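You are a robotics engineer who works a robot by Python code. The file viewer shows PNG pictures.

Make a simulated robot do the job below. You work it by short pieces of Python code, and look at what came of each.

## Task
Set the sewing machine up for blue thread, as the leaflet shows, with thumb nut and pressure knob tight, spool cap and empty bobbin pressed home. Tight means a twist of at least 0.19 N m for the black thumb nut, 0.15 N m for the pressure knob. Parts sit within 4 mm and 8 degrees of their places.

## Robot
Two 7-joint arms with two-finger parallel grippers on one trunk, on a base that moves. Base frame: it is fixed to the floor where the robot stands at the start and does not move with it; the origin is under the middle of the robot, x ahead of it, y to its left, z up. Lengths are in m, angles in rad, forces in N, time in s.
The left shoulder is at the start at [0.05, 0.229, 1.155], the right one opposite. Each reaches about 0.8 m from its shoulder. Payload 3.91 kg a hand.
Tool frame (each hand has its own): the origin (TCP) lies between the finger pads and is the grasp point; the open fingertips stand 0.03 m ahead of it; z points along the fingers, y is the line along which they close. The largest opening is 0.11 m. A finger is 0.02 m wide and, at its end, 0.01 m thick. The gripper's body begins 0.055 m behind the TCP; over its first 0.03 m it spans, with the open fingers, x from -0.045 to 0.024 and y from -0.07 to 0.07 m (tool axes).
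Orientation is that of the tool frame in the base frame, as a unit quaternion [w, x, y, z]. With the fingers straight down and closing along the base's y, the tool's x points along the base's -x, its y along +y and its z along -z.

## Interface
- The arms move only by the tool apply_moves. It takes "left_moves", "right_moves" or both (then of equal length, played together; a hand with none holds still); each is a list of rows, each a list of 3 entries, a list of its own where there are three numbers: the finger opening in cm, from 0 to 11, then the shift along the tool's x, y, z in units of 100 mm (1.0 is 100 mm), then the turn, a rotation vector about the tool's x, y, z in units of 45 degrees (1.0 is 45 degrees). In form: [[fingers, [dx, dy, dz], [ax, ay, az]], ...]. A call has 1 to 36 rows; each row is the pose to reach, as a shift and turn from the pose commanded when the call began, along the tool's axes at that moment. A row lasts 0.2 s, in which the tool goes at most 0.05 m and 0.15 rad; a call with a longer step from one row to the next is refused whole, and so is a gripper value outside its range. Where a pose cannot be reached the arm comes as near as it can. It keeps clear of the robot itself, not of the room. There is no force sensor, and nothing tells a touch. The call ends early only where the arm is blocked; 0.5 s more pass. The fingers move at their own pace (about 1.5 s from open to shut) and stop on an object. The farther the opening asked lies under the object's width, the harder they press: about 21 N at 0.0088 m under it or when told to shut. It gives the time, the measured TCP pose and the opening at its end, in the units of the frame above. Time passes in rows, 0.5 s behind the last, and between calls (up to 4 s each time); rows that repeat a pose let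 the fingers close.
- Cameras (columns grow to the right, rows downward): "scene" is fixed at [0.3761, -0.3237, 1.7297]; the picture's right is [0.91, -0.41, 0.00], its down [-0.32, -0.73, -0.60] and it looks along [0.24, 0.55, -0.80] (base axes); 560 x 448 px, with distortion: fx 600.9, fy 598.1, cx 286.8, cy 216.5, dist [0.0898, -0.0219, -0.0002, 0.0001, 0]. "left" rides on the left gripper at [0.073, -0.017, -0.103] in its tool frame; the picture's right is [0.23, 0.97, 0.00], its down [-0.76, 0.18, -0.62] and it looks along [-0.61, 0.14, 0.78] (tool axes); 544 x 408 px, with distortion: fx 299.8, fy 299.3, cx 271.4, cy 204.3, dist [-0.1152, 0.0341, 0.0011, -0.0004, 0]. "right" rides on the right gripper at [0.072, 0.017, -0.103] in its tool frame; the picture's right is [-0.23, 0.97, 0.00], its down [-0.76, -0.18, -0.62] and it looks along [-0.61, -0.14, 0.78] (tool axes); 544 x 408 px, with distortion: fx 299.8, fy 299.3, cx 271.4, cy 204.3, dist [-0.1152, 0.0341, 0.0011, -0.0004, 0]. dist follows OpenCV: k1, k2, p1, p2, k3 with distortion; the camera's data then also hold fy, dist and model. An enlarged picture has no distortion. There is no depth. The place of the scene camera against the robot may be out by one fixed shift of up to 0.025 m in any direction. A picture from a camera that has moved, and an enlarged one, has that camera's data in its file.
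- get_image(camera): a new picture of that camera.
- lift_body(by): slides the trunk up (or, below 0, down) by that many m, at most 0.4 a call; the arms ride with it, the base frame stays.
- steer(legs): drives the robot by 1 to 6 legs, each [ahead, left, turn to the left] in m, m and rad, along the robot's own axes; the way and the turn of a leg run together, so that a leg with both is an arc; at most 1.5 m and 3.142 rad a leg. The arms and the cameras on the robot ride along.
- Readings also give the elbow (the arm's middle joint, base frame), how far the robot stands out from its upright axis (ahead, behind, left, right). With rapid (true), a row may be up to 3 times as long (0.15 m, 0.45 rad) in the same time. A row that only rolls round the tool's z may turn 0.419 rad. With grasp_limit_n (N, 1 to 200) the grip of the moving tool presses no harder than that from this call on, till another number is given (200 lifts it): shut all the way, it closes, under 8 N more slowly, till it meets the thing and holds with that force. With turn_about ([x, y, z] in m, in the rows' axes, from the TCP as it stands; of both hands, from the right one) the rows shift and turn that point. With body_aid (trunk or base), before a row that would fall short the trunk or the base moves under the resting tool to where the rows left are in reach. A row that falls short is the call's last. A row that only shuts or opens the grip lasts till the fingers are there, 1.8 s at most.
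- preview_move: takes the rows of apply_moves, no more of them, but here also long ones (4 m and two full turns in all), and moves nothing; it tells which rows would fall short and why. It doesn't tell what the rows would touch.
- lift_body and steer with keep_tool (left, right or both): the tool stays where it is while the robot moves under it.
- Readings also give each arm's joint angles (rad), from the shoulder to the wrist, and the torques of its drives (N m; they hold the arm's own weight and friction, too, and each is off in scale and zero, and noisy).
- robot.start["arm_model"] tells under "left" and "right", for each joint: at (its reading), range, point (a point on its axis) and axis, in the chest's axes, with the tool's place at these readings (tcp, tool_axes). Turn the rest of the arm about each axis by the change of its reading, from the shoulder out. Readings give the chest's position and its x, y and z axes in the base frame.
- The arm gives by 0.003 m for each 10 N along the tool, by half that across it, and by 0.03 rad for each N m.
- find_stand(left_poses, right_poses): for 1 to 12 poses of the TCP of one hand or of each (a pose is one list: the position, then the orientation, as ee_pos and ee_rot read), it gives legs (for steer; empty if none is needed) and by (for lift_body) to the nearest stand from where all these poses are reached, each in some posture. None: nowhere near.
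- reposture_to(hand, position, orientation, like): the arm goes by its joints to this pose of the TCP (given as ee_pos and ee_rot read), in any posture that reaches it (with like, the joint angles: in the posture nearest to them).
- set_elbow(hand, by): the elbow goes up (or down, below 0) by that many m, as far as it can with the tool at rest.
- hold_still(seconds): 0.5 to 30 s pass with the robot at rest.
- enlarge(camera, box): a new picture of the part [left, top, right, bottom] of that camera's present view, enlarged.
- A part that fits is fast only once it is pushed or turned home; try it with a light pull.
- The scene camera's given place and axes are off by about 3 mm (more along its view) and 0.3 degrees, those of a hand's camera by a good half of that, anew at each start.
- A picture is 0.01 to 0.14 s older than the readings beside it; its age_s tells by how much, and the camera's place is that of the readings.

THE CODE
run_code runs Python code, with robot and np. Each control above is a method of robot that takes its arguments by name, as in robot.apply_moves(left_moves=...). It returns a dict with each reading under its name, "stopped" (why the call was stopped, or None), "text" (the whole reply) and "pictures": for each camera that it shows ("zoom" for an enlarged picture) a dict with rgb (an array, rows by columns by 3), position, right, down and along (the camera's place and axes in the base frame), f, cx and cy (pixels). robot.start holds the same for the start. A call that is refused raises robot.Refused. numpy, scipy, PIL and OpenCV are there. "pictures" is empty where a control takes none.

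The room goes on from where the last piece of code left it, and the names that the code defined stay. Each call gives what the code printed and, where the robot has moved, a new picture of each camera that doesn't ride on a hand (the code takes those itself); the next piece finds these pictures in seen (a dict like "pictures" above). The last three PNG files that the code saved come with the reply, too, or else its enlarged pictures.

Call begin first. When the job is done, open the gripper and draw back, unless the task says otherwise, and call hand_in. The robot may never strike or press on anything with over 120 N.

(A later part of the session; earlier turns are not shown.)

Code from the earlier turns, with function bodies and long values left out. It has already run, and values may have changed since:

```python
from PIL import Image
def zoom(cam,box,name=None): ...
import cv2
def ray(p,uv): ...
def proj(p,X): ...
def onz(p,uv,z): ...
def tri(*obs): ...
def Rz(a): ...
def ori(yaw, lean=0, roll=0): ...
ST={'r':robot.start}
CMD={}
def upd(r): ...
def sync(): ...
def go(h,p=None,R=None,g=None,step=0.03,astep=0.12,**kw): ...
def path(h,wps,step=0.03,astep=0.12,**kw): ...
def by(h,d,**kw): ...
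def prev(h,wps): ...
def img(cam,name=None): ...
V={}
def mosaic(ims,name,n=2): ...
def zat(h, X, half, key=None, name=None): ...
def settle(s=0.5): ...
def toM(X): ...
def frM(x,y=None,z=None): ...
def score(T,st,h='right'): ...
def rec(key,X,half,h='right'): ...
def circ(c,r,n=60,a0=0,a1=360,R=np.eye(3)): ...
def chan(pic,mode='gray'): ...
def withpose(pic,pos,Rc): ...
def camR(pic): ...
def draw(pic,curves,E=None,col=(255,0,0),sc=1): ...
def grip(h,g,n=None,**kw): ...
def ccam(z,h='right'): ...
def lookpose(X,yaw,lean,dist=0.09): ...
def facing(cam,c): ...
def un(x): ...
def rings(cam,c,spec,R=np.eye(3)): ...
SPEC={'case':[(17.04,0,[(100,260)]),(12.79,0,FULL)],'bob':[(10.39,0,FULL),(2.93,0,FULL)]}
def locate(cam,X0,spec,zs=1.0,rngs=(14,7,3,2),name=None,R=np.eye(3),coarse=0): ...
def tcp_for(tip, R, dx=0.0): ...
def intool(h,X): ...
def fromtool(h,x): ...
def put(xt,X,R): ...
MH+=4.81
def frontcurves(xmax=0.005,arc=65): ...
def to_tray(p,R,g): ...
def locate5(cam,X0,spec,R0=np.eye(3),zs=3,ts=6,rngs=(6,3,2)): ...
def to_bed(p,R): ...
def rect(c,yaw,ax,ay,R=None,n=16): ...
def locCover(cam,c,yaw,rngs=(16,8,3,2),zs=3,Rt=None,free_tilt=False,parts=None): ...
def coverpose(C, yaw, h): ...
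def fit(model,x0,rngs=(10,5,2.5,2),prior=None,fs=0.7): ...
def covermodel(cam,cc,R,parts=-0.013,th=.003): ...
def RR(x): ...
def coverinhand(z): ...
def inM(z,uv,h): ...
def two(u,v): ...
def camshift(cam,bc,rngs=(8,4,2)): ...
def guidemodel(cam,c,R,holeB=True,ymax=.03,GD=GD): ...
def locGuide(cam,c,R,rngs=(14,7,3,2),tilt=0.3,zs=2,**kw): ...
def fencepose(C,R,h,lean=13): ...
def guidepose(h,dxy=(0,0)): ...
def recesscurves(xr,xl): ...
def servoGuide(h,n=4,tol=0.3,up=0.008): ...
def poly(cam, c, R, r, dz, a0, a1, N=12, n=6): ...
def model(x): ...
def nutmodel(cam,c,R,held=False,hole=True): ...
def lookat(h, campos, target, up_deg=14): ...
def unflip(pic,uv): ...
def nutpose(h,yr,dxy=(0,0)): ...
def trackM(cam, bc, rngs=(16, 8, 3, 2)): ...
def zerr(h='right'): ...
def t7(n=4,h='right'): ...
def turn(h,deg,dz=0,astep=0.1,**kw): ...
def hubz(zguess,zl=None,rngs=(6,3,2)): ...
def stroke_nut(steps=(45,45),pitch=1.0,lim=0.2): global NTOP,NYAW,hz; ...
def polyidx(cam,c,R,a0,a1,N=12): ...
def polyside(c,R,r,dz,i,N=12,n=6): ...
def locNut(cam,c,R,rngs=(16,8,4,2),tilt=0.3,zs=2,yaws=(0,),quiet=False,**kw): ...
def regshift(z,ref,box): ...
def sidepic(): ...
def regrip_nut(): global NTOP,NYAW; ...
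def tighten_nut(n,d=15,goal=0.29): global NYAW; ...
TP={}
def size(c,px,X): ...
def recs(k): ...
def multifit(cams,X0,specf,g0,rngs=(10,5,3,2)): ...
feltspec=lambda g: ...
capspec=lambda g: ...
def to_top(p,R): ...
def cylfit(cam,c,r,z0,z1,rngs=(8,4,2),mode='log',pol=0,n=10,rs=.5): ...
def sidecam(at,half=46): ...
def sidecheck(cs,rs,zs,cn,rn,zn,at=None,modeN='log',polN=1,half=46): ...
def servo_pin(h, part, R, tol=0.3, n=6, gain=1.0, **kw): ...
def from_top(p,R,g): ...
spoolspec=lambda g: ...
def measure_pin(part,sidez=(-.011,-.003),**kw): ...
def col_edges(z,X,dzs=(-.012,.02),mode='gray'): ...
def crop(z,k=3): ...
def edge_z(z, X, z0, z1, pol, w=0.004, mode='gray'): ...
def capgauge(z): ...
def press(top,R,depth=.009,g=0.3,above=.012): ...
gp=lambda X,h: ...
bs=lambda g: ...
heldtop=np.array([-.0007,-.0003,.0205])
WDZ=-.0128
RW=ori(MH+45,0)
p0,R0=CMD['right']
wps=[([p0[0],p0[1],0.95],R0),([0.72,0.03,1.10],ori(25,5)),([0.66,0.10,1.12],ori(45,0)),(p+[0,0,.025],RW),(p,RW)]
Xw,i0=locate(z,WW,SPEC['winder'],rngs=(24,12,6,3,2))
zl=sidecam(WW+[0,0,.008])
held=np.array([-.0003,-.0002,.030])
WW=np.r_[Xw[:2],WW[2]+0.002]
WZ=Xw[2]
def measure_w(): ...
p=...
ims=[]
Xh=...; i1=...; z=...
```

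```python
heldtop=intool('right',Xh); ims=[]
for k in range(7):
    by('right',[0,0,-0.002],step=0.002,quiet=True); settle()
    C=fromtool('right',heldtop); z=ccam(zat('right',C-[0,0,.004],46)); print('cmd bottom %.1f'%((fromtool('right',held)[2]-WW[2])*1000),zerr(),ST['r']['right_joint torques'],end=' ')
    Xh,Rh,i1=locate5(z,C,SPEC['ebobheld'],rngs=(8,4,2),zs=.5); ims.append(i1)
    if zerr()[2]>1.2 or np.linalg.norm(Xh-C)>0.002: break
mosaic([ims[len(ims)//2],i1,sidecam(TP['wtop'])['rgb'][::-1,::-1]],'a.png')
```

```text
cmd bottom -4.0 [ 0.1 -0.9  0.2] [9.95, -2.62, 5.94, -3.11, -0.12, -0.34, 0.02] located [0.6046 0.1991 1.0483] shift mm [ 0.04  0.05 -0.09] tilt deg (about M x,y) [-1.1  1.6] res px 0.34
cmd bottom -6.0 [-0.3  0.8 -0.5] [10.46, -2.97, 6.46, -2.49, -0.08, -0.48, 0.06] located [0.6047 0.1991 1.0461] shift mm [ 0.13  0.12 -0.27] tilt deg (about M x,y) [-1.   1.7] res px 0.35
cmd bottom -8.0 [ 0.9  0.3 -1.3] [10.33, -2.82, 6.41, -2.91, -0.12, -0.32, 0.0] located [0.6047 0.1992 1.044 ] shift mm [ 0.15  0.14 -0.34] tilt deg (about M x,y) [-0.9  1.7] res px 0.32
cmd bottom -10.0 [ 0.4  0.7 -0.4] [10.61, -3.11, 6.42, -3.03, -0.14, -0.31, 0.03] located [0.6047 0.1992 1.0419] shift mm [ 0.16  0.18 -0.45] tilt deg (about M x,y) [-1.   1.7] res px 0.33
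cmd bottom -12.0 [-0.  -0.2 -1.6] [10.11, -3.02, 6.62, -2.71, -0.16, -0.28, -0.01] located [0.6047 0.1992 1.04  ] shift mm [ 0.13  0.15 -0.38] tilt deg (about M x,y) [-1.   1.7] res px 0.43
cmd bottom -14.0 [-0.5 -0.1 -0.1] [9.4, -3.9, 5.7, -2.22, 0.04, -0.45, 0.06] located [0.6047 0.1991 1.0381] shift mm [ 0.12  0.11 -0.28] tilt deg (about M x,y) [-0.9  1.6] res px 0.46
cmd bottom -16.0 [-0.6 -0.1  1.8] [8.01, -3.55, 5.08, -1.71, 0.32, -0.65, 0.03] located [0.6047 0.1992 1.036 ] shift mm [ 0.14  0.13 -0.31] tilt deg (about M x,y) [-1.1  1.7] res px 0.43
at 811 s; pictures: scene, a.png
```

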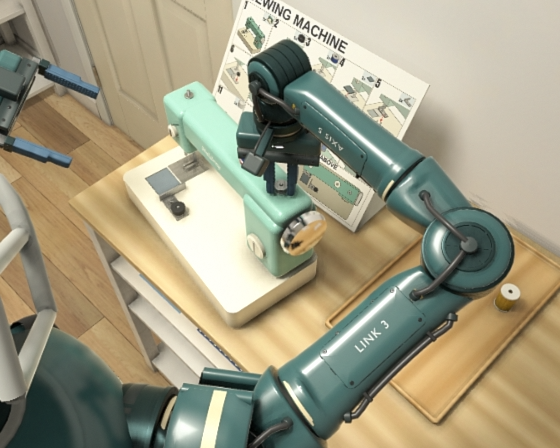

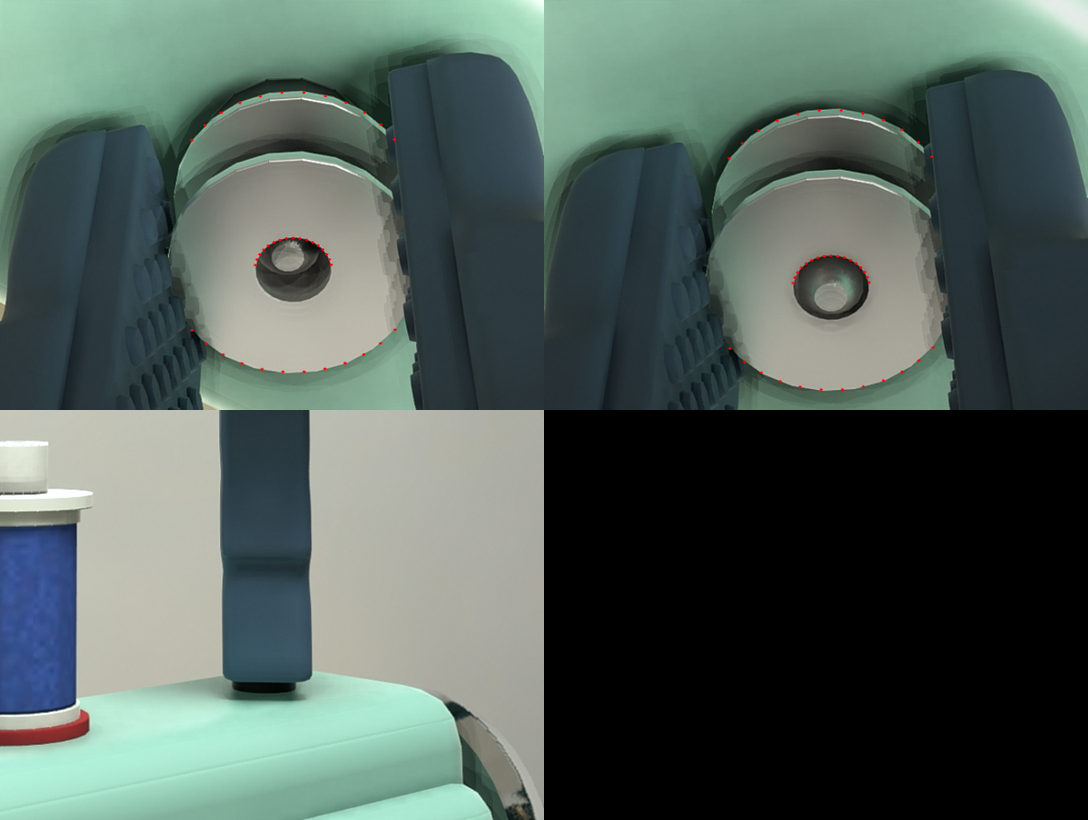

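```python
by('right',[0,0,.0025],step=.0015,quiet=True); grip('right',2.9,grasp_limit_n=200); settle()
z=ccam(zat('right',fromtool('right',heldtop)-[0,0,.004],46)); Xh,i0=locate(z,fromtool('right',heldtop),SPEC['ebobheld'],rngs=(10,5,2),zs=.3)
BT=fromtool('right',np.array([0,0,.0188])); BT[:2]=Xh[:2]+Rz(MH+45)[:2,0]*0.0005; print(BT)
by('right',[0,0,.022],step=.006,quiet=True); settle(); zb=sidecam(TP['wtop']-[0,0,.006]); 
go('right',tcp_for(BT+[0,0,.008],RW),RW,step=0.005,quiet=True); grip('right',.75)
go('right',tcp_for(BT+[0,0,.003],RW),RW,step=0.003,quiet=True); settle()
zr=zat('right',BT,46); z1=sidecam(TP['wtop']-[0,0,.006])
mosaic([crop(zb),crop(z1),zr],'a.png')
```

```text
located [0.6056 0.1987 1.0394] shift mm [ 1.05 -0.35  0.52] res px 0.80
[0.6059 0.1991 1.0379]
at 817 s; pictures: scene, a.png
```

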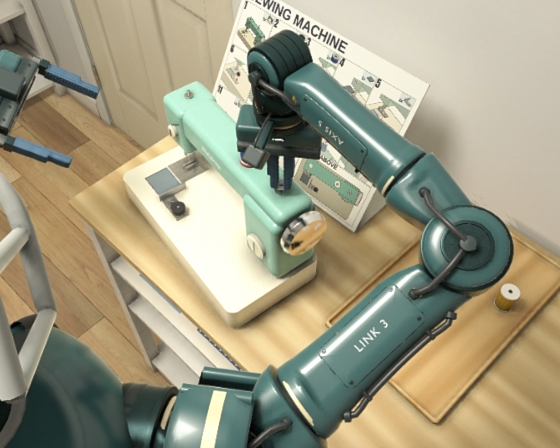

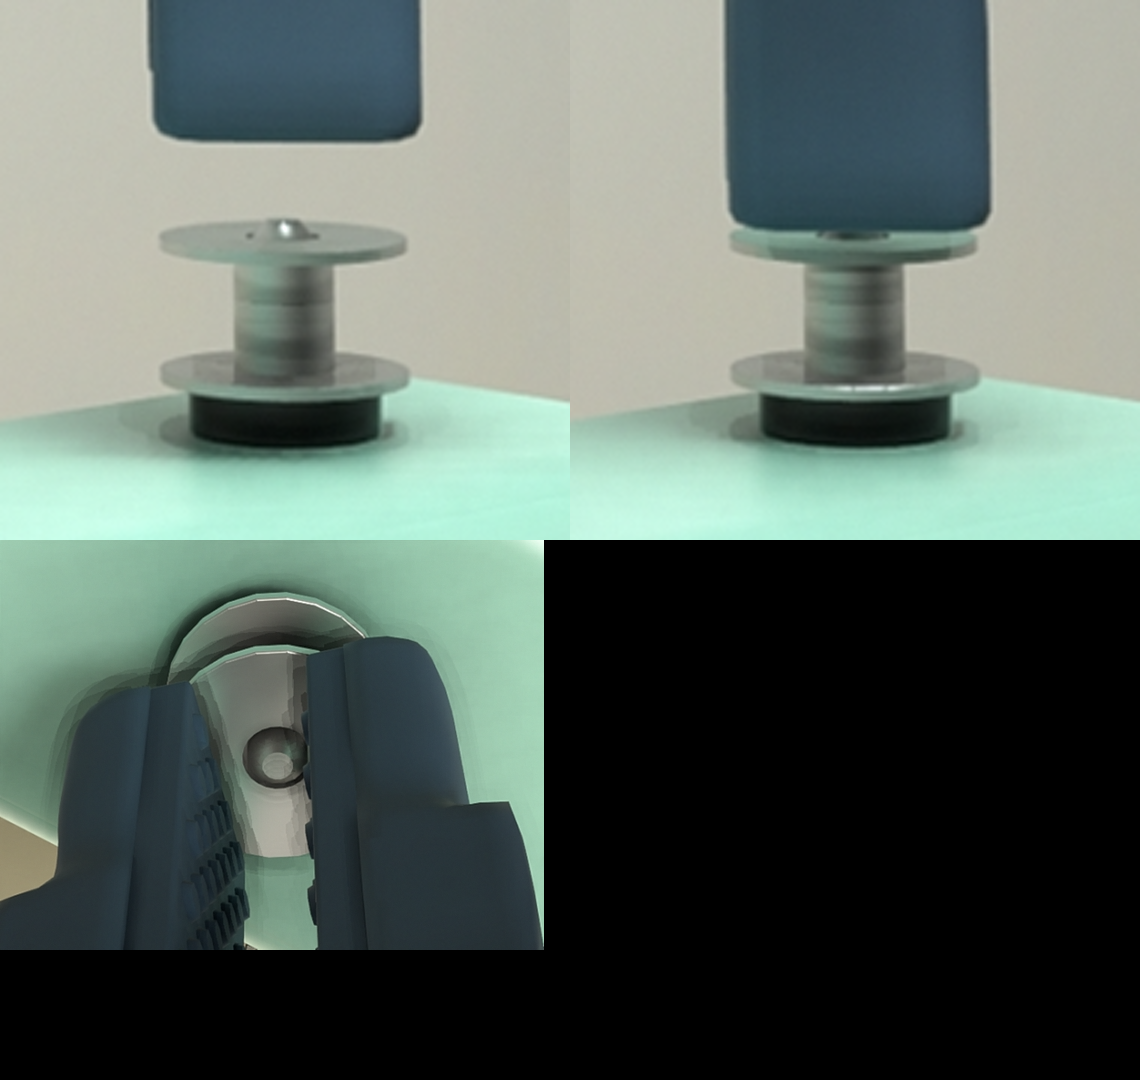

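```python
BT[2]+=0.001
go('right',tcp_for(BT+[0,0,-.004],RW),RW,step=0.0015,quiet=True); settle(); print(zerr(),ST['r']['right_joint torques'])
go('right',tcp_for(BT+[0,0,-.0085],RW),RW,step=0.0015,quiet=True); settle(1.0); print(zerr(),ST['r']['right_joint torques']); ims=[crop(sidecam(TP['wtop']-[0,0,.006]),2)]
go('right',tcp_for(BT+[0,0,.010],RW),RW,step=0.004,quiet=True); settle(); ims.append(crop(sidecam(TP['wtop']-[0,0,.006]),2))
grip('right',2.9)
go('right',tcp_for(BT+[0,0,-.007],RW),RW,step=0.004,quiet=True); by('right',[0,0,.002],step=.001,quiet=True); settle()
for it in range(3):
    z=ccam(zat('right',BT-[0,0,.004],46)); Xh,i0=locate(z,BT,SPEC['ebobheld'],rngs=(20,10,4,2),zs=.5); e=intool('right',Xh); print(e*1000)
    if abs(e[1])<0.00045 or it==2: break
    by('right',RW[:,1]*e[1]*.7,quiet=True); settle()
print(grip('right',0,n=2,grasp_limit_n=1.0)); settle(1.0); print(t7(2).round(2))
ims.append(crop(sidecam(TP['wtop']-[0,0,.006]),2))
by('right',[0,0,0.0018],step=0.0004,quiet=True); zl=sidecam(TP['wtop']-[0,0,.006]); print(zerr(),ST['r']['right_joint torques'],t7(2).round(2),ST['r']['right_gripper_width']); ims.append(crop(zl,2))
mosaic(ims,'a.png',2)
```

```text
[ 0.1 -0.   2. ] [6.76, -3.17, 3.55, -1.23, 0.41, -0.06, 0.11]
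[-0.1 -0.3  6.5] [4.05, -3.59, 1.34, -0.07, 0.53, -0.26, -0.04]
located [0.6059 0.1999 1.0378] shift mm [-0.01  0.77 -1.06] res px 0.26
[-0.6444  0.413  26.0569]
0.0194
[10.28 -3.13  5.88 -2.92 -0.11 -0.3   0.02]
[ 0.3  0.8 -0.6] [11.51, -3.5, 7.06, -3.62, -0.18, -0.19, -0.01] [10.78 -3.14  6.96 -3.4  -0.18 -0.25  0.01] 0.0196
at 832 s; pictures: scene, a.png
```

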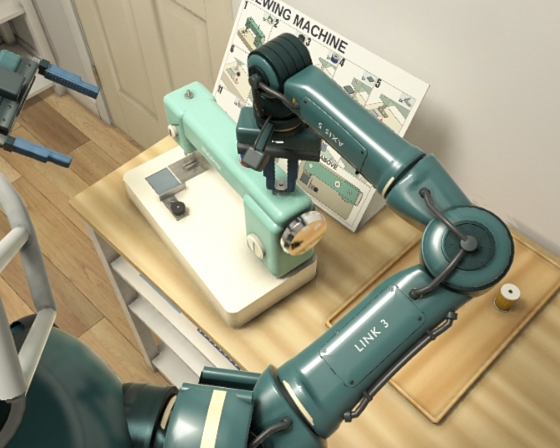

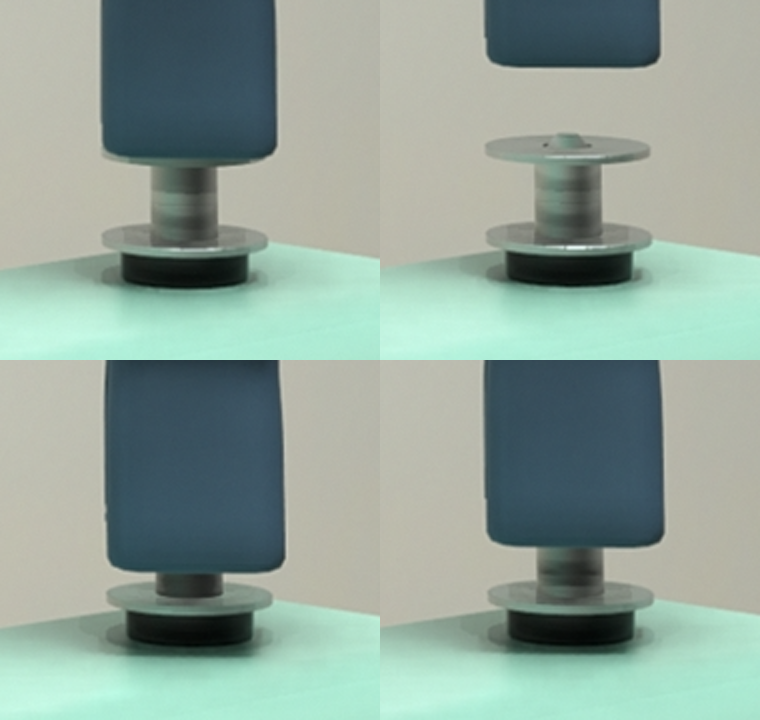

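```python
grip('right',2.9,grasp_limit_n=200)
press(BT,RW,depth=.0085,g=.75); i0=crop(sidecam(TP['wtop']-[0,0,.006]),2)
Xq=np.array([0.8192,0.0535,0.822])
p,R=lookpose(Xq,10,0,0.07); from_top(p,R,7); rec('k1',Xq,46)
p,R=lookpose(Xq,10,35,0.06); go('right',p,R,step=0.015); settle(); rec('k2',Xq,46)
p,R=lookpose(Xq,45,12,0.07); go('right',p,R,step=0.015); settle(); rec('k3',Xq,46)
mosaic([V['k1'],V['k2'],V['k3'],i0],'a.png')
```

```text
pressing [ 0.1 -0.5  7.4] [3.95, -4.15, 1.58, -0.22, 0.21, -0.53, 0.02]
every row is in reach
right t=847.3 pos [0.8083 0.0509 0.8899] err mm [ 0.9 -0.5 -2.1] rot err deg [-0.11 -0.01 -0.13] w 0.0701 elbow [0.699, -0.2294, 1.1097]
right t=848.8 pos [0.7756 0.044  0.8634] err mm [-0.  -1.8 -0.9] rot err deg [ 0.09 -0.04 -0.35] w 0.0701 elbow [0.6865, -0.2682, 1.0875]
right t=851.2 pos [0.8004 0.0346 0.8877] err mm [-0.2 -0.3 -0.3] rot err deg [ 0.14  0.01 -0.17] w 0.0701 elbow [0.6805, -0.2785, 1.0867]
at 852 s; pictures: scene, a.png
```

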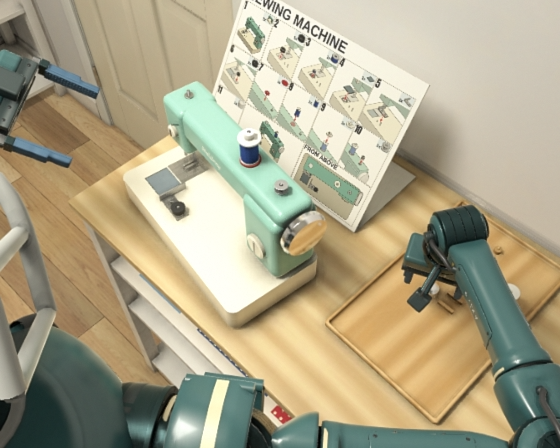

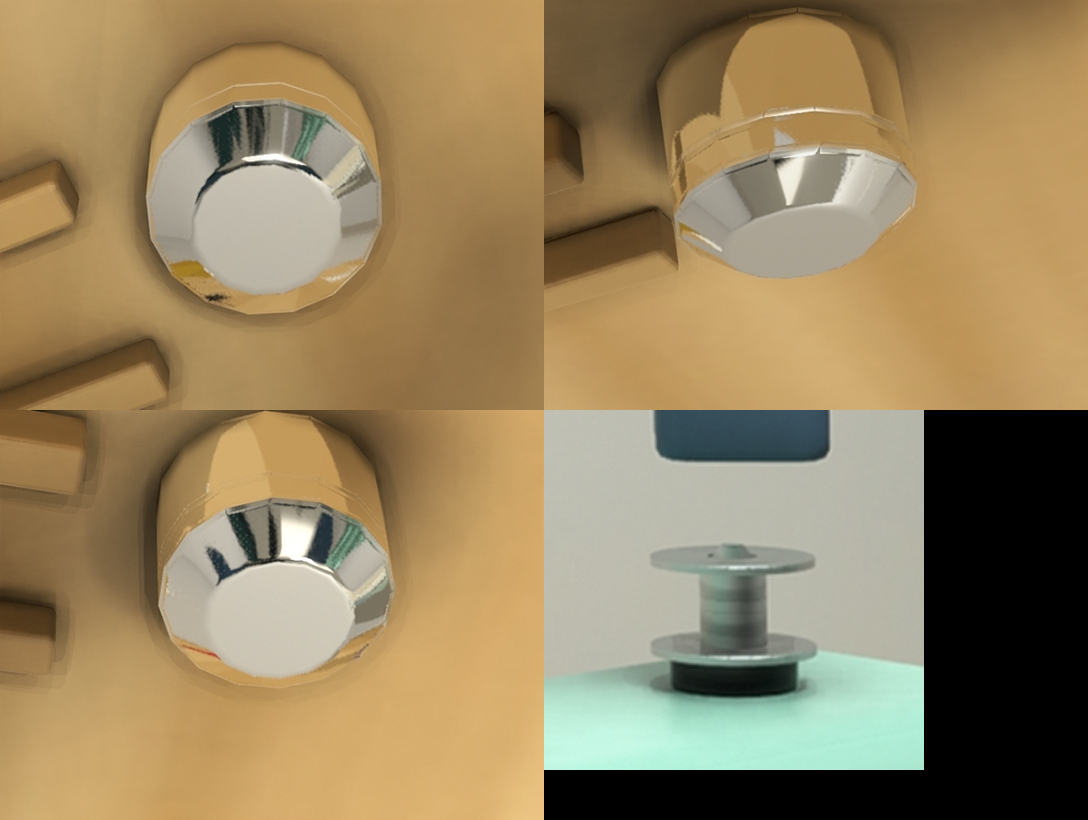

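```python
kc=[ccam(V[k]) for k in('k1','k2','k3')]
Xq,e=tri(*zip(kc,[(264.5,207),(252,208),(277,184)])); print(Xq,e*1000,size(kc[0],234,Xq))
Xt_,e=tri(*zip(kc,[(268,228),(257,241),(280,209)])); print(Xt_,e*1000,size(kc[0],150,Xt_))
ks_=lambda g:[(g[0],0,[(-75,75)]),(g[0],-g[1],[(-60,60)]),(g[2],g[3],[(-60,60)])]
Xq,gq,ims=multifit(kc,Xq,ks_,[12.8,17.5,8.3,3.5],rngs=(8,4,2))
mosaic(ims,'a.png')
KN=frM(.0795,-.0007,.179); print(KN)
T3={'k%d'%y:(KN+[0,0,.045],ori(y,0)) for y in(-60,0,60,120)}
for st in[(0.181,-0.061,57.5,1.082),(0.14,0.03,57.5,1.082),(0.11,0.10,50,1.1),(0.09,0.16,45,1.1),(0.09,0.16,45,1.16),(0.07,0.2,35,1.16)]:
    print(st,score(T3,st))
```

```text
[0.819  0.0525 0.8207] [0.2131 0.4616 0.3188] 25.637727147103746
[0.8195 0.0528 0.8244] [0.0729 0.2483 0.1848] 16.213879472369563
[0.8199 0.0529 0.8208] [12.94 17.1   8.49  3.81] [ 0.   0.7  0.   0.  -0.  -0.  -0.1  0.   0. ] res 0.82
[0.5469 0.4536 1.0346]
(0.181, -0.061, 57.5, 1.082) {'k-60': -1, 'k0': -1, 'k60': -1, 'k120': -1}
(0.14, 0.03, 57.5, 1.082) {'k-60': 0.35, 'k0': 0.35, 'k60': 0.35, 'k120': -1}
(0.11, 0.1, 50, 1.1) {'k-60': 0.35, 'k0': 0.35, 'k60': 0.35, 'k120': -1}
(0.09, 0.16, 45, 1.1) {'k-60': 0.35, 'k0': 0.35, 'k60': 0.35, 'k120': -1}
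(0.09, 0.16, 45, 1.16) {'k-60': 0.35, 'k0': 0.35, 'k60': 0.35, 'k120': -1}
(0.07, 0.2, 35, 1.16) {'k-60': 0.35, 'k0': 0.35, 'k60': 0.35, 'k120': -1}
at 852 s; pictures: a.png
```

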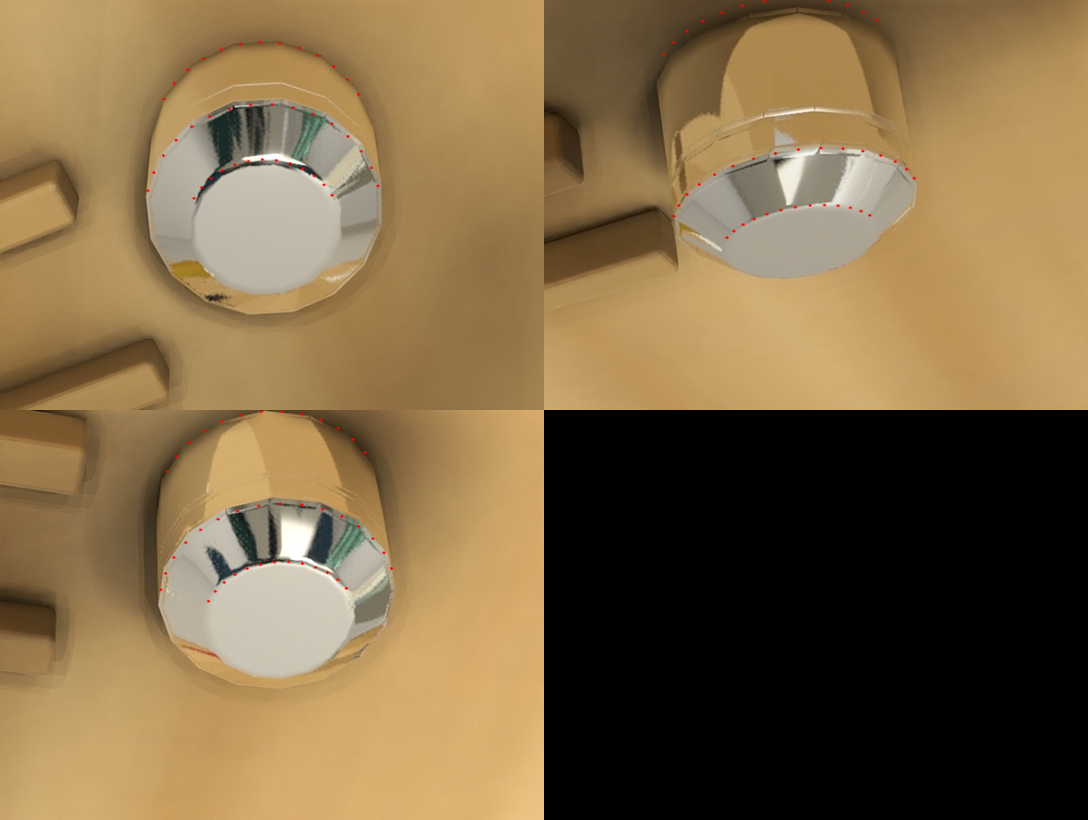

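```python
for a,b in(((58,160),(None)),): pass
for uv in[(57,161),(70,215),(0,185),(153,340),(160,385),(0,400)]:
    d=onz(kc[0],uv,.8095)-Xq; print(uv,(d*1000).round(1),'r %.1f ang %.0f'%(np.linalg.norm(d[:2])*1000,np.degrees(np.arctan2(d[1],d[0]))))
print(tri((kc[0],(70,215)),(kc[1],(36,147))),tri((kc[0],(160,385)),(kc[1],(128,252))))
SPEC['knob']=[(12.85,0,[(-75,75)]),(12.85,-16.3,[(-55,55)]),(8.3,3.8,[(-60,60)]),(12.85,0,[(120,240)])]
Rg=ori(-55,0); prev('right',[(tcp_for(Xq+[0,0,.03],Rg),Rg),(tcp_for(Xq+[0,0,-.01],Rg),Rg)])
go('right',tcp_for(Xq+[0,0,.045],Rg),Rg,g=3.5,step=0.012,quiet=True); grip('right',3.5)
go('right',tcp_for(Xq+[0,0,.012],Rg),Rg,step=0.008); settle()
z=ccam(zat('right',Xq,46)); Xq2,i0=locate(z,Xq,SPEC['knob'],rngs=(20,10,5,2),zs=.5); mosaic([i0,img('right')],'a.png')
```

```text
(57, 161) [ -2.5 -24.1 -11.3] r 24.2 ang -96
(70, 215) [  4.4 -23.4 -11.3] r 23.8 ang -79
(0, 185) [  0.1 -31.  -11.3] r 31.0 ang -90
(153, 340) [ 21.7 -15.2 -11.3] r 26.5 ang -35
(160, 385) [ 28.2 -14.9 -11.3] r 31.9 ang -28
(0, 400) [ 29.4 -35.2 -11.3] r 45.8 ang -50
(array([0.8253, 0.03  , 0.8071]), array([0.0009, 0.0009])) (array([0.8478, 0.0386, 0.8098]), array([0.0006, 0.0006]))
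every row is in reach
right t=856.8 pos [0.82   0.0518 0.8613] err mm [ 0.1 -1.1 -1.5] rot err deg [-0.1   0.05 -0.44] w 0.0348 elbow [0.7035, -0.2191, 1.106]
located [0.8198 0.0509 0.818 ] shift mm [-0.03 -1.94 -2.84] res px 0.72
at 857 s; pictures: scene, a.png
```

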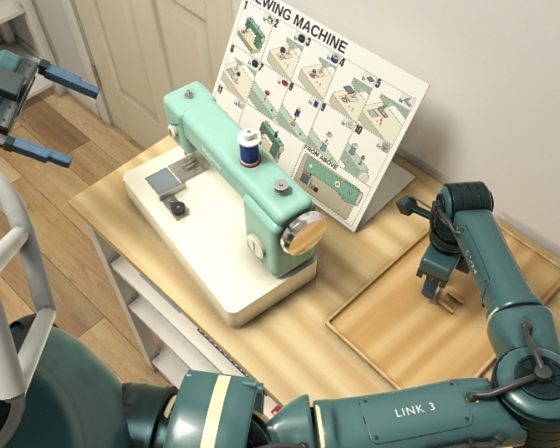

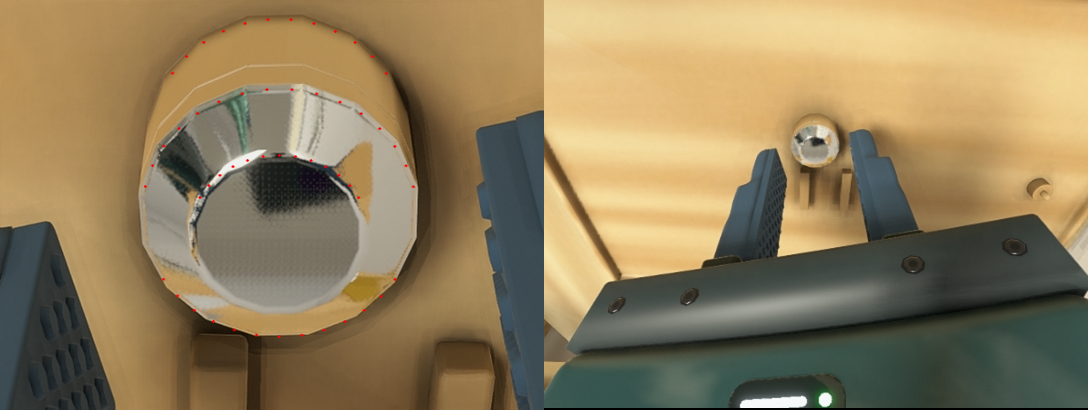

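```python
def locKnob(cam,X0,rngs=(20,10,5,2),spec=None):
    X0=np.array(X0,float); spec=spec or SPEC['knob']
    sp=lambda x:[(s[0]*(1+x[2]/100),)+tuple(s[1:]) for s in spec]
    x,E,m=fit(lambda x:rings(cam,X0+np.r_[x[:2],0]/1000,sp(x)),[0,0,0],rngs=rngs,prior=lambda x:np.array([x[2]/1.0]))
    X=X0+np.r_[x[:2],0]/1000; print('knob',X,x.round(2),'res %.2f'%m); return X,draw(cam,[k[1] for k in rings(cam,X,sp(x))])
Xq2,i0=locKnob(z,Xq)
go('right',tcp_for(Xq2+[0,0,-.0085],Rg),Rg,step=0.005); settle()
for it in range(3):
    z=ccam(zat('right',Xq2,48)); Xq3,i0=locKnob(z,Xq2); e=intool('right',Xq3); print(e*1000)
    if np.abs(e[:2]).max()<0.0006 or it==2: break
    by('right',Rg@np.r_[e[:2],0]*.8,quiet=True); settle()
print(grip('right',0)); settle()
by('right',[0,0,0.03],step=0.006); settle()
SPEC['knobheld']=[(12.85,0,[(-55,55)]),(12.85,-16.3,[(-50,50)]),(8.3,3.8,[(-60,60)]),(12.85,0,[(130,230)])]
z=ccam(zat('right',Xq3+[0,0,.03],48)); Xh,i1=locKnob(z,Xq3+[0,0,.03],spec=SPEC['knobheld'],rngs=(12,6,3,2))
heldtop=intool('right',Xh); held=heldtop+[0,0,.016]; print(heldtop*1000); mosaic([i0,i1],'a.png')
```

```text
knob [0.8193 0.0523 0.8208] [-0.54 -0.57 -2.17] res 0.60
right t=858.6 pos [0.8187 0.0501 0.8408] err mm [-0.6 -2.2 -1.5] rot err deg [-0.1   0.05 -0.44] w 0.0348 elbow [0.7057, -0.2161, 1.0988]
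knob [0.8195 0.0522 0.8208] [ 0.17 -0.08 -2.41] res 1.00
[-0.1643  0.0875 21.5   ]
0.0253
right t=861.5 pos [0.8203 0.0493 0.8713] err mm [ 1. -3. -1.] rot err deg [-0.1   0.05 -0.44] w 0.0254 elbow [0.6996, -0.2234, 1.1042]
knob [0.8192 0.0523 0.8508] [-0.31  0.12 -0.28] res 0.78
[ 0.1129 -0.0991 21.5   ]
at 862 s; pictures: scene, a.png
```

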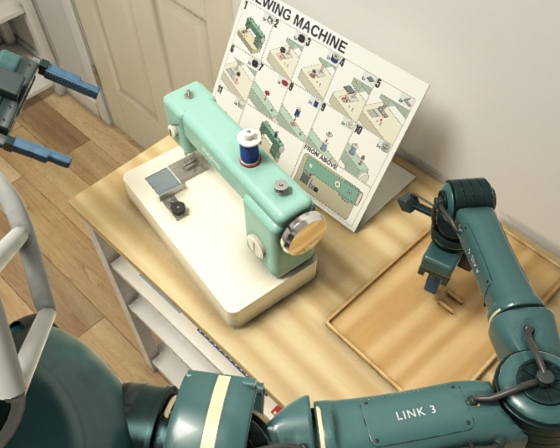

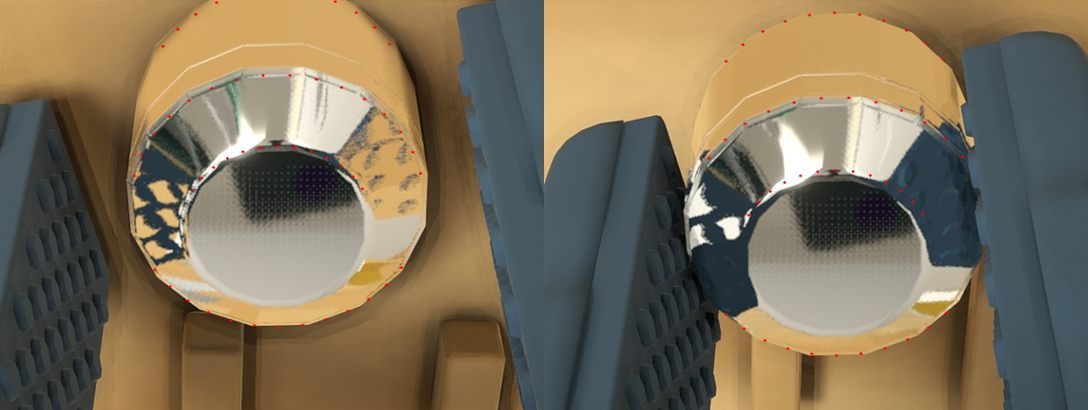

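```python
p0,R0=CMD['right']
wps=[([p0[0],p0[1],0.96],R0),([0.74,0.03,1.08],ori(10,0)),([0.62,0.10,1.17],ori(45,0))]; prev('right',wps); path('right',wps,step=0.02)
p,R=CMD['left']; path('left',[(p+[-.08,.03,.02],R),([0.16,0.45,1.15],ori(10,25))],step=0.02)
r=upd(robot.steer(legs=[[0.086,0.127,0.0],[0,0,np.radians(-5.5)]])); settle(); sync(); print(ST['r']['text'])
```

```text
every row is in reach
near joint limit 6 [ 2.484  0.96  -1.84   1.73  -0.97   1.967 -2.094]
right t=867.3 pos [0.6194 0.1012 1.1687] err mm [-0.6  1.2 -1.3] rot err deg [ 0.11  0.04 -0.23] w 0.0254 elbow [0.6723, -0.1667, 1.2329]
left t=870.6 pos [0.1594 0.4493 1.1509] err mm [-0.6 -0.7  0.9] rot err deg [-0.04  0.05  0.22] w 0.11 elbow [-0.1708, 0.3066, 1.2203]
clock: 873.5
left_ee_pos: [0.1464, 0.5893, 1.1511]
left_ee_rot: [0.216, -0.039, 0.975, 0.009]
left_gripper_width: 0.11
left_joint angles: [-0.394, 2.056, 0.895, 1.777, 2.225, -1.45, -0.225]
left_joint torques: [8.04, 7.22, 5.48, -2.83, 0.07, 0.36, 0.03]
left_elbow: [-0.1946, 0.4777, 1.2242]
right_ee_pos: [0.5719, 0.1995, 1.1702]
right_ee_rot: [0.0, -0.336, 0.942, -0.001]
right_gripper_width: 0.0254
right_joint angles: [2.484, 0.96, -1.838, 1.728, -0.97, 1.967, -2.093]
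right_joint torques: [7.95, -5.48, 5.89, -3.44, -0.12, -0.24, 0.01]
right_elbow: [0.5976, -0.0713, 1.2326]
trunk travel left (down, up): [-0.302, 0.201]
robot x, y, heading: [0.1209, 0.0769, 0.915]
stands out: [0.482, 0.295, 0.567, 0.54]
chest position: [0.1208, 0.079, 1.0812]
chest axes: [[0.611, 0.7916, 0.0], [-0.7916, 0.611, 0.0], [0.0, 0.0, 1.0]]
at 874 s; pictures: scene
```

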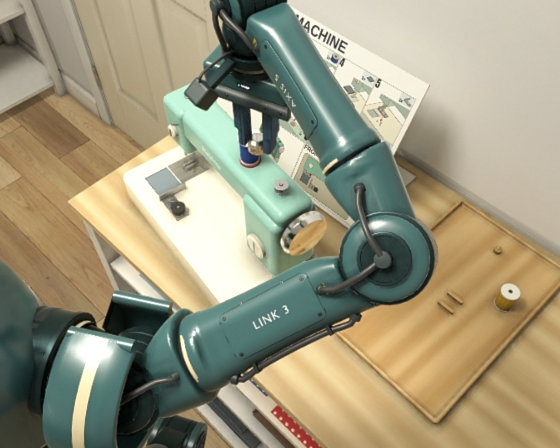

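```python
upd(robot.lift_body(by=0.05)); settle(); sync()
RK=ori(MH+45,0); KW=KN.copy()
wps=[([0.55,0.33,1.19],RK),(put(held,KW+[0,0,.06],RK),RK),(put(held,KW+[0,0,.03],RK),RK)]; prev('right',wps); path('right',wps,step=0.02); settle(); print(ST['r']['right_joint angles'])
for cp in[(-.19,.20,.195),(-.23,.17,.195),(-.26,.13,.195)]:
    p,R=lookat('left',frM(cp),KW,up_deg=14); print(cp,p,toM(p)); r=prev('left',[(p+[-.05,.02,.04],R),(p,R)])
    if 'every row' in r['text']: break
path('left',[(p+[-.05,.02,.04],R),(p,R)],step=0.02); settle()
z=ccam(rec('kk',KW-[0,0,.003],46)); zl=zat('left',KW+[0,0,.01],46)
mosaic([draw(z,[circ(KW,.002,10)]),draw(zl,[circ(KW,.002,10)])[::-1,::-1],img('right'),img('left')['rgb'][::-1,::-1]],'a.png')
```

```text
every row is in reach
right t=878.8 pos [0.5486 0.4543 1.1032] err mm [1.8 0.5 1.1] rot err deg [ 0.    0.   -0.14] w 0.0254 elbow [0.5522, 0.1546, 1.2634]
[2.039, 0.274, -1.89, 1.063, -1.093, 1.641, -2.506]
(-0.19, 0.2, 0.195) [0.3538 0.537  1.0699] [-0.0898  0.1241  0.2143]
every row is in reach
near joint limit 1 [-1.164  2.25   1.108  1.78   2.745 -0.565 -1.356]
left t=882.6 pos [0.3543 0.5365 1.0693] err mm [ 0.5 -0.5 -0.6] rot err deg [ 0.03 -0.   -0.02] w 0.11 elbow [-0.0902, 0.5549, 1.2043]
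at 883 s; pictures: scene, a.png
```

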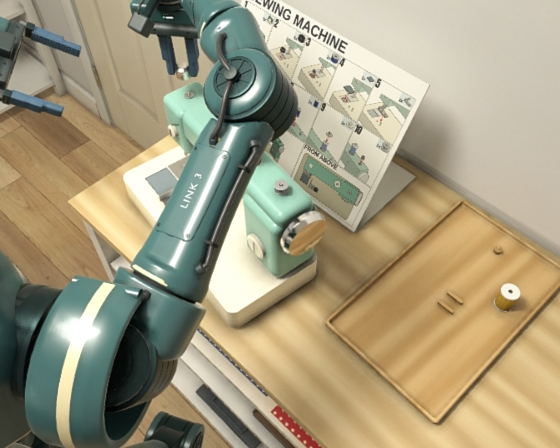

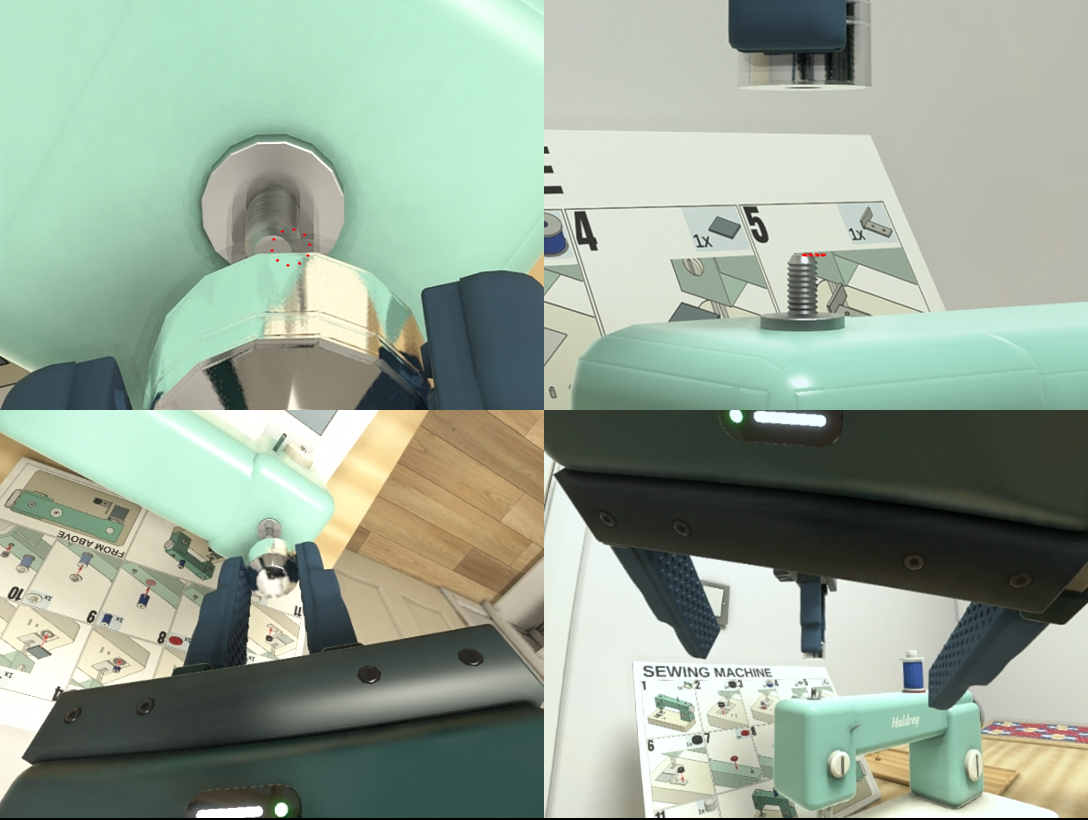

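```python
KW=onz(z,(272,246),fromtool('right',held)[2]-0.032); print(KW,toM(KW)*1000)
o,d=ray(zl,unflip(zl,(258.5,254))); LPOSE=(zl['position']+KW-(o+d*((KW-o)@d)),camR(zl))
chan(z); ws=lambda g:[(g[0],-g[1],[(-110,110)],'log')]
x,E,m=fit(lambda x:rings(z,KW+np.r_[x[:2],0]/1000,[(x[2],-13.8,[(-90,90)],'log')]),[0,0,8],rngs=(12,6,3,2)); print(x,m); WASH=KW+np.r_[x[:2],0]/1000; WR=x[2]
i0=draw(z,[k[1] for k in rings(z,WASH,[(WR,-13.8,[(-90,90)])])])
def measure_k(arc=50):
    C=fromtool('right',held)
    z=ccam(zat('right',KW-[0,0,.008],46)); X,i0=locate(z,WASH,[(WR,-13.8,[(-arc,arc)],'log')],rngs=(14,7,3,2),zs=.1)
    d=X-z['position']; d[2]=0; d/=np.linalg.norm(d); sr=np.cross([0,0,1.],d); offR=(C-X)@sr*1000
    zl=sidecam(KW); a,ra,s,c1=cylfit(zl,KW,.003,-.009,-.003,rngs=(8,4,2),pol=1,rs=.2)
    b,rb,s2,c2=cylfit(zl,C,.0129,.001,.005,rngs=(10,5,3,2),pol=0,rs=.2)
    offL=(C+s2*b/1000-KW-s*a/1000)@s*1000
    print('   right %.2f left %.2f (stud r %.2f shift %.2f, knob r %.2f)'%(offR,offL,ra,a,rb))
    return np.linalg.solve(np.array([sr[:2],s[:2]]),[offR,offL]),[i0,draw(zl,c1+c2)[::-1,::-1]]
go('right',put(held,KW+[0,0,.010],RK),RK,step=0.004,quiet=True); settle()
e,ims=measure_k(); print(e); mosaic([i0]+ims,'a.png')
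```

```text
[0.5488 0.4528 1.0326] [ 81.1799  -1.9507 177.    ]
[0.5495 0.5237 7.7894] 0.5334512733871595
located [0.55   0.4539 1.0326] shift mm [0.68 0.61 0.  ] res px 0.31
   right 0.08 left -0.64 (stud r 2.63 shift -0.04, knob r 12.89)
[-0.5618 -0.456 ]
at 885 s; pictures: scene, a.png
```

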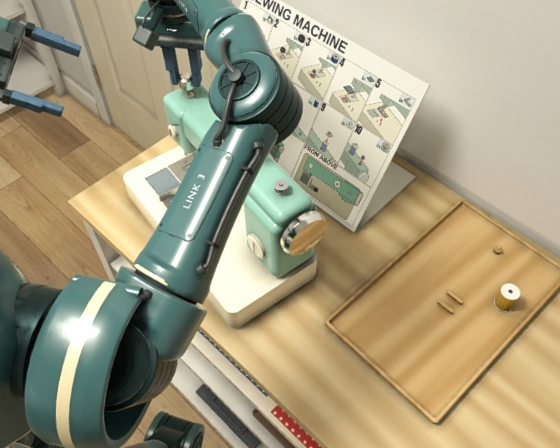

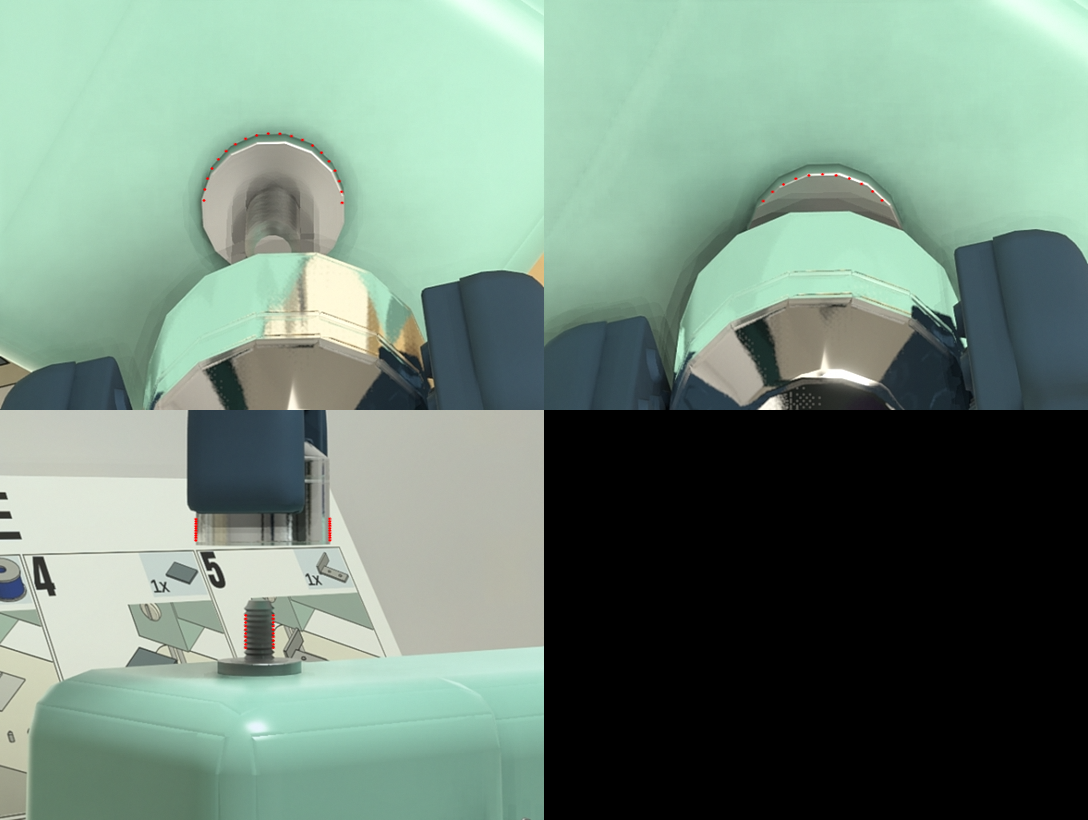

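```python
for it in range(6):
    p=CMD['right'][0].copy(); p[:2]-=e/1000*(.7 if it else 1); p[2]=put(held,KW+[0,0,.003],RK)[2]; go('right',p,RK,step=0.003,quiet=True); settle()
    e,ims=measure_k(38); print(e.round(2))
    if np.linalg.norm(e)<0.45 or np.linalg.norm(e)>4: break
mosaic(ims,'a.png')
```

```text
located [0.5503 0.4539 1.0326] shift mm [1.01 0.62 0.  ] res px 0.16
   right 0.22 left 0.01 (stud r 2.63 shift 0.01, knob r 13.23)
[-0.21  0.1 ]
at 886 s; pictures: scene, a.png
```

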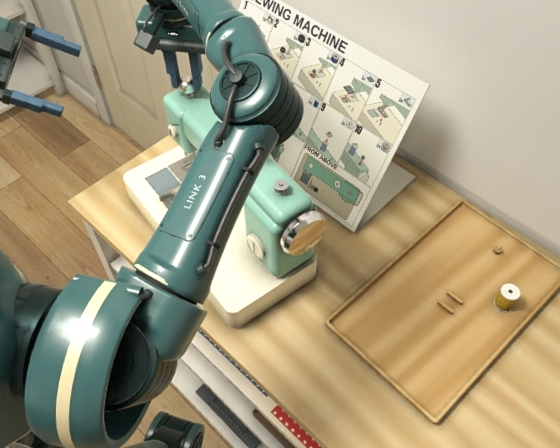

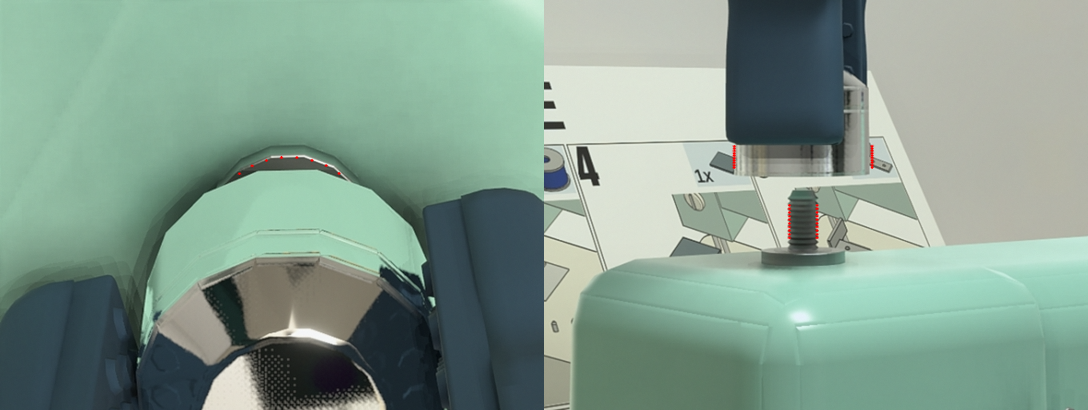

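```python
pL=img('left'); uvc=proj(withpose(pL,*LPOSE),KW); BOX=[int(uvc[0]-45),int(uvc[1]-34),int(uvc[0]+45),int(uvc[1]+34)]
def sidek(): return withpose(dict(zoom('left',BOX)),*LPOSE)
def cropk(z,k=2): return cv2.resize(np.ascontiguousarray(z['rgb'][::-1,::-1][110:310,180:370]),None,fx=k,fy=k,interpolation=cv2.INTER_CUBIC)
ims=[]; T0=t7(2); print(zerr(),T0)
for k in range(8):
    by('right',[0,0,-0.002],step=0.002,quiet=True); settle(); T=np.array(ST['r']['right_joint torques'])
    print('cmd bottom %.1f'%((fromtool('right',held)[2]-KW[2])*1000),zerr(),T); ims.append(cropk(sidek()))
    if zerr()[2]>2.0 or T[0]<T0[0]-1.8: break
mosaic(ims,'a.png',3)
```

```text
[-0.5  1.3  1.8] [13.84  -1.09   5.44  -3.21  -0.135 -0.24  -0.015]
cmd bottom 1.0 [-0.3  0.4  1.8] [13.75 -0.95  5.66 -3.3  -0.26 -0.27 -0.02]
cmd bottom -1.0 [-0.4  1.3  1.7] [14.06 -0.66  5.2  -3.23 -0.15 -0.25  0.02]
cmd bottom -3.0 [-1.3  0.6  0.6] [13.92 -0.68  5.85 -3.36 -0.14 -0.26 -0.03]
cmd bottom -5.0 [-0.4  1.   0.5] [13.71 -0.61  5.54 -3.25 -0.15 -0.26 -0.02]
cmd bottom -7.0 [-0.3 -0.5  1.9] [13.35 -1.11  5.22 -3.41 -0.35 -0.43  0.07]
cmd bottom -9.0 [-0.2 -0.5  3.9] [12.49 -0.09  4.52 -3.66 -0.7  -0.64 -0.02]
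at 893 s; pictures: scene, a.png
```

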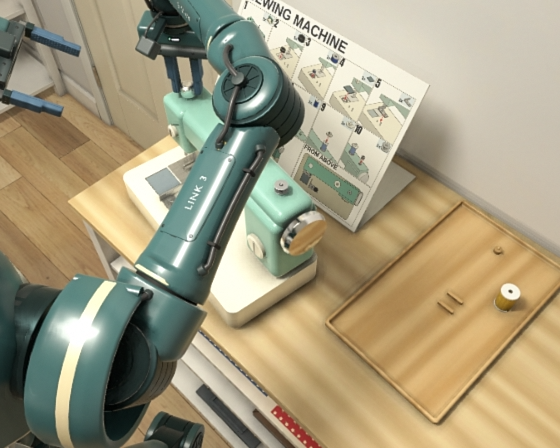

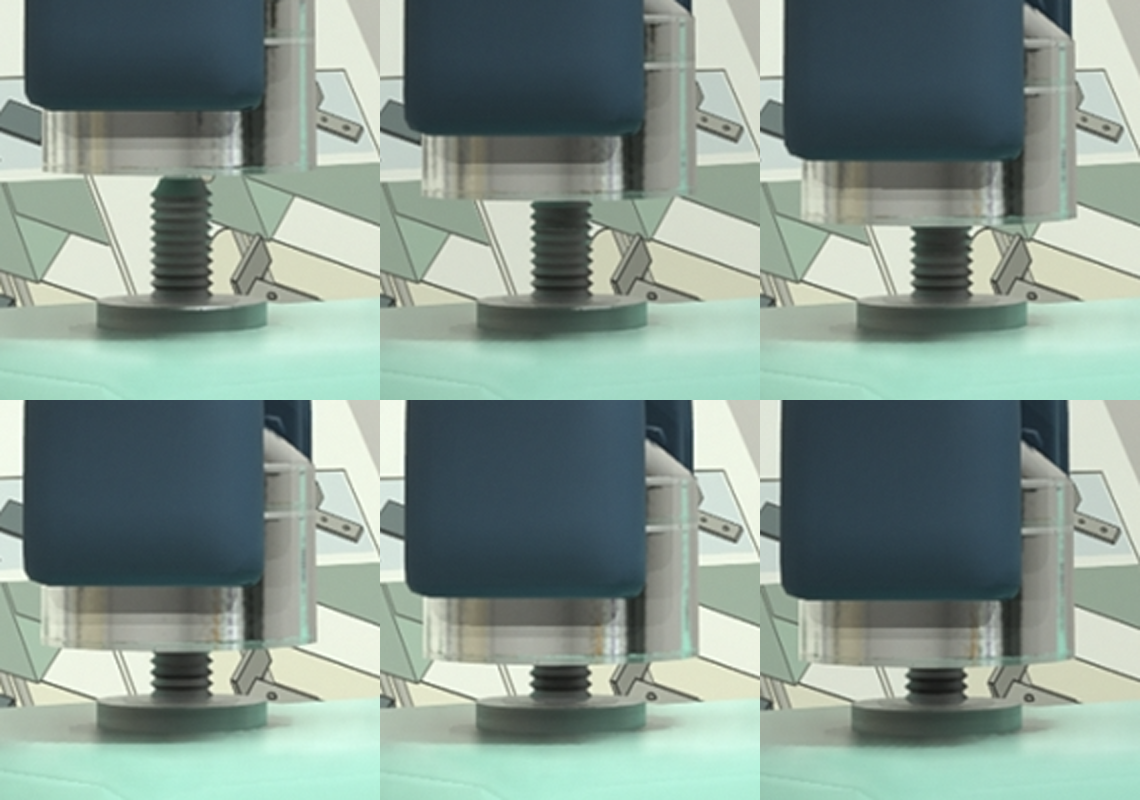

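```python
KREF=sidek(); 
def sidek2():
    z=sidek(); s=regshift(z,KREF,(10,40,150,250)); z['cx']=KREF['cx']+s[0]; z['cy']=KREF['cy']+s[1]; return z
def kz(z,guess):
    a=facing(z,KW); c=KW+[0,0,guess/1000]
    x,E,m=fit(lambda x:[(z,circ(c+[0,0,x[0]/1000],.0129,8,a-10,a+10),KP,'log')],[0.],rngs=(5,3,2)); return guess+x[0],m
for KP in(1,-1): print(KP,kz(KREF,-7.2))
KP=1
by('right',[0,0,.0017],step=.002,quiet=True); settle()
kh=kz(sidek2(),-7.2)[0]; print(kh,zerr(),t7(2)); ims=[cropk(sidek2())]
def stroke_k(steps,lim=0.17,pitch=1.0):
    global kh
    for d in steps:
        r=turn('right',-d,-pitch*d/360/1000,astep=0.14); Te=r['right_joint torques']; z=sidek2(); kh2,m=kz(z,kh-d/360)
        kh=kh2 if abs(kh2-kh)<.6 else kh-d/360
        print('   turned %d  z %.2f (%.1f)'%(d,kh2,m),'T7 %.2f'%Te[6],Te[0],Te[4:6],zerr(),'w',r['right_gripper_width'],'q7',r['right_joint angles'][6]); ims.append(cropk(z))
        if Te[6]>lim: return False
    return True
stroke_k([45]*5); mosaic(ims,'a.png',3)
```

```text
1 (np.float64(-7.459805779773485), 0.0005430862099306325)
-1 (np.float64(-7.372116413772132), 3.0)
-6.933211352398141 [-0.2 -0.4  2.2] [13.11  -0.475  4.735 -4.135 -0.72  -0.545 -0.03 ]
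   turned 45  z -6.86 (0.0) T7 0.07 12.54 [0.01, -0.35] [-0.2 -0.7  2.1] w 0.0254 q7 -1.723
   turned 45  z -6.37 (0.4) T7 0.04 12.65 [-0.48, -0.79] [-0.  -0.9  2.2] w 0.0254 q7 -0.967
   turned 45  z -6.61 (3.0) T7 0.08 13.45 [-0.57, -0.6] [-1.6 -0.3  2.1] w 0.0254 q7 -0.211
   turned 45  z -7.04 (0.1) T7 0.06 13.88 [-0.96, -1.15] [-1.8 -0.2  2. ] w 0.0254 q7 0.585
   turned 45  z -6.67 (0.1) T7 0.09 13.67 [-0.79, -0.8] [-1.9  0.   1.9] w 0.0254 q7 1.358
at 903 s; pictures: scene, a.png
```

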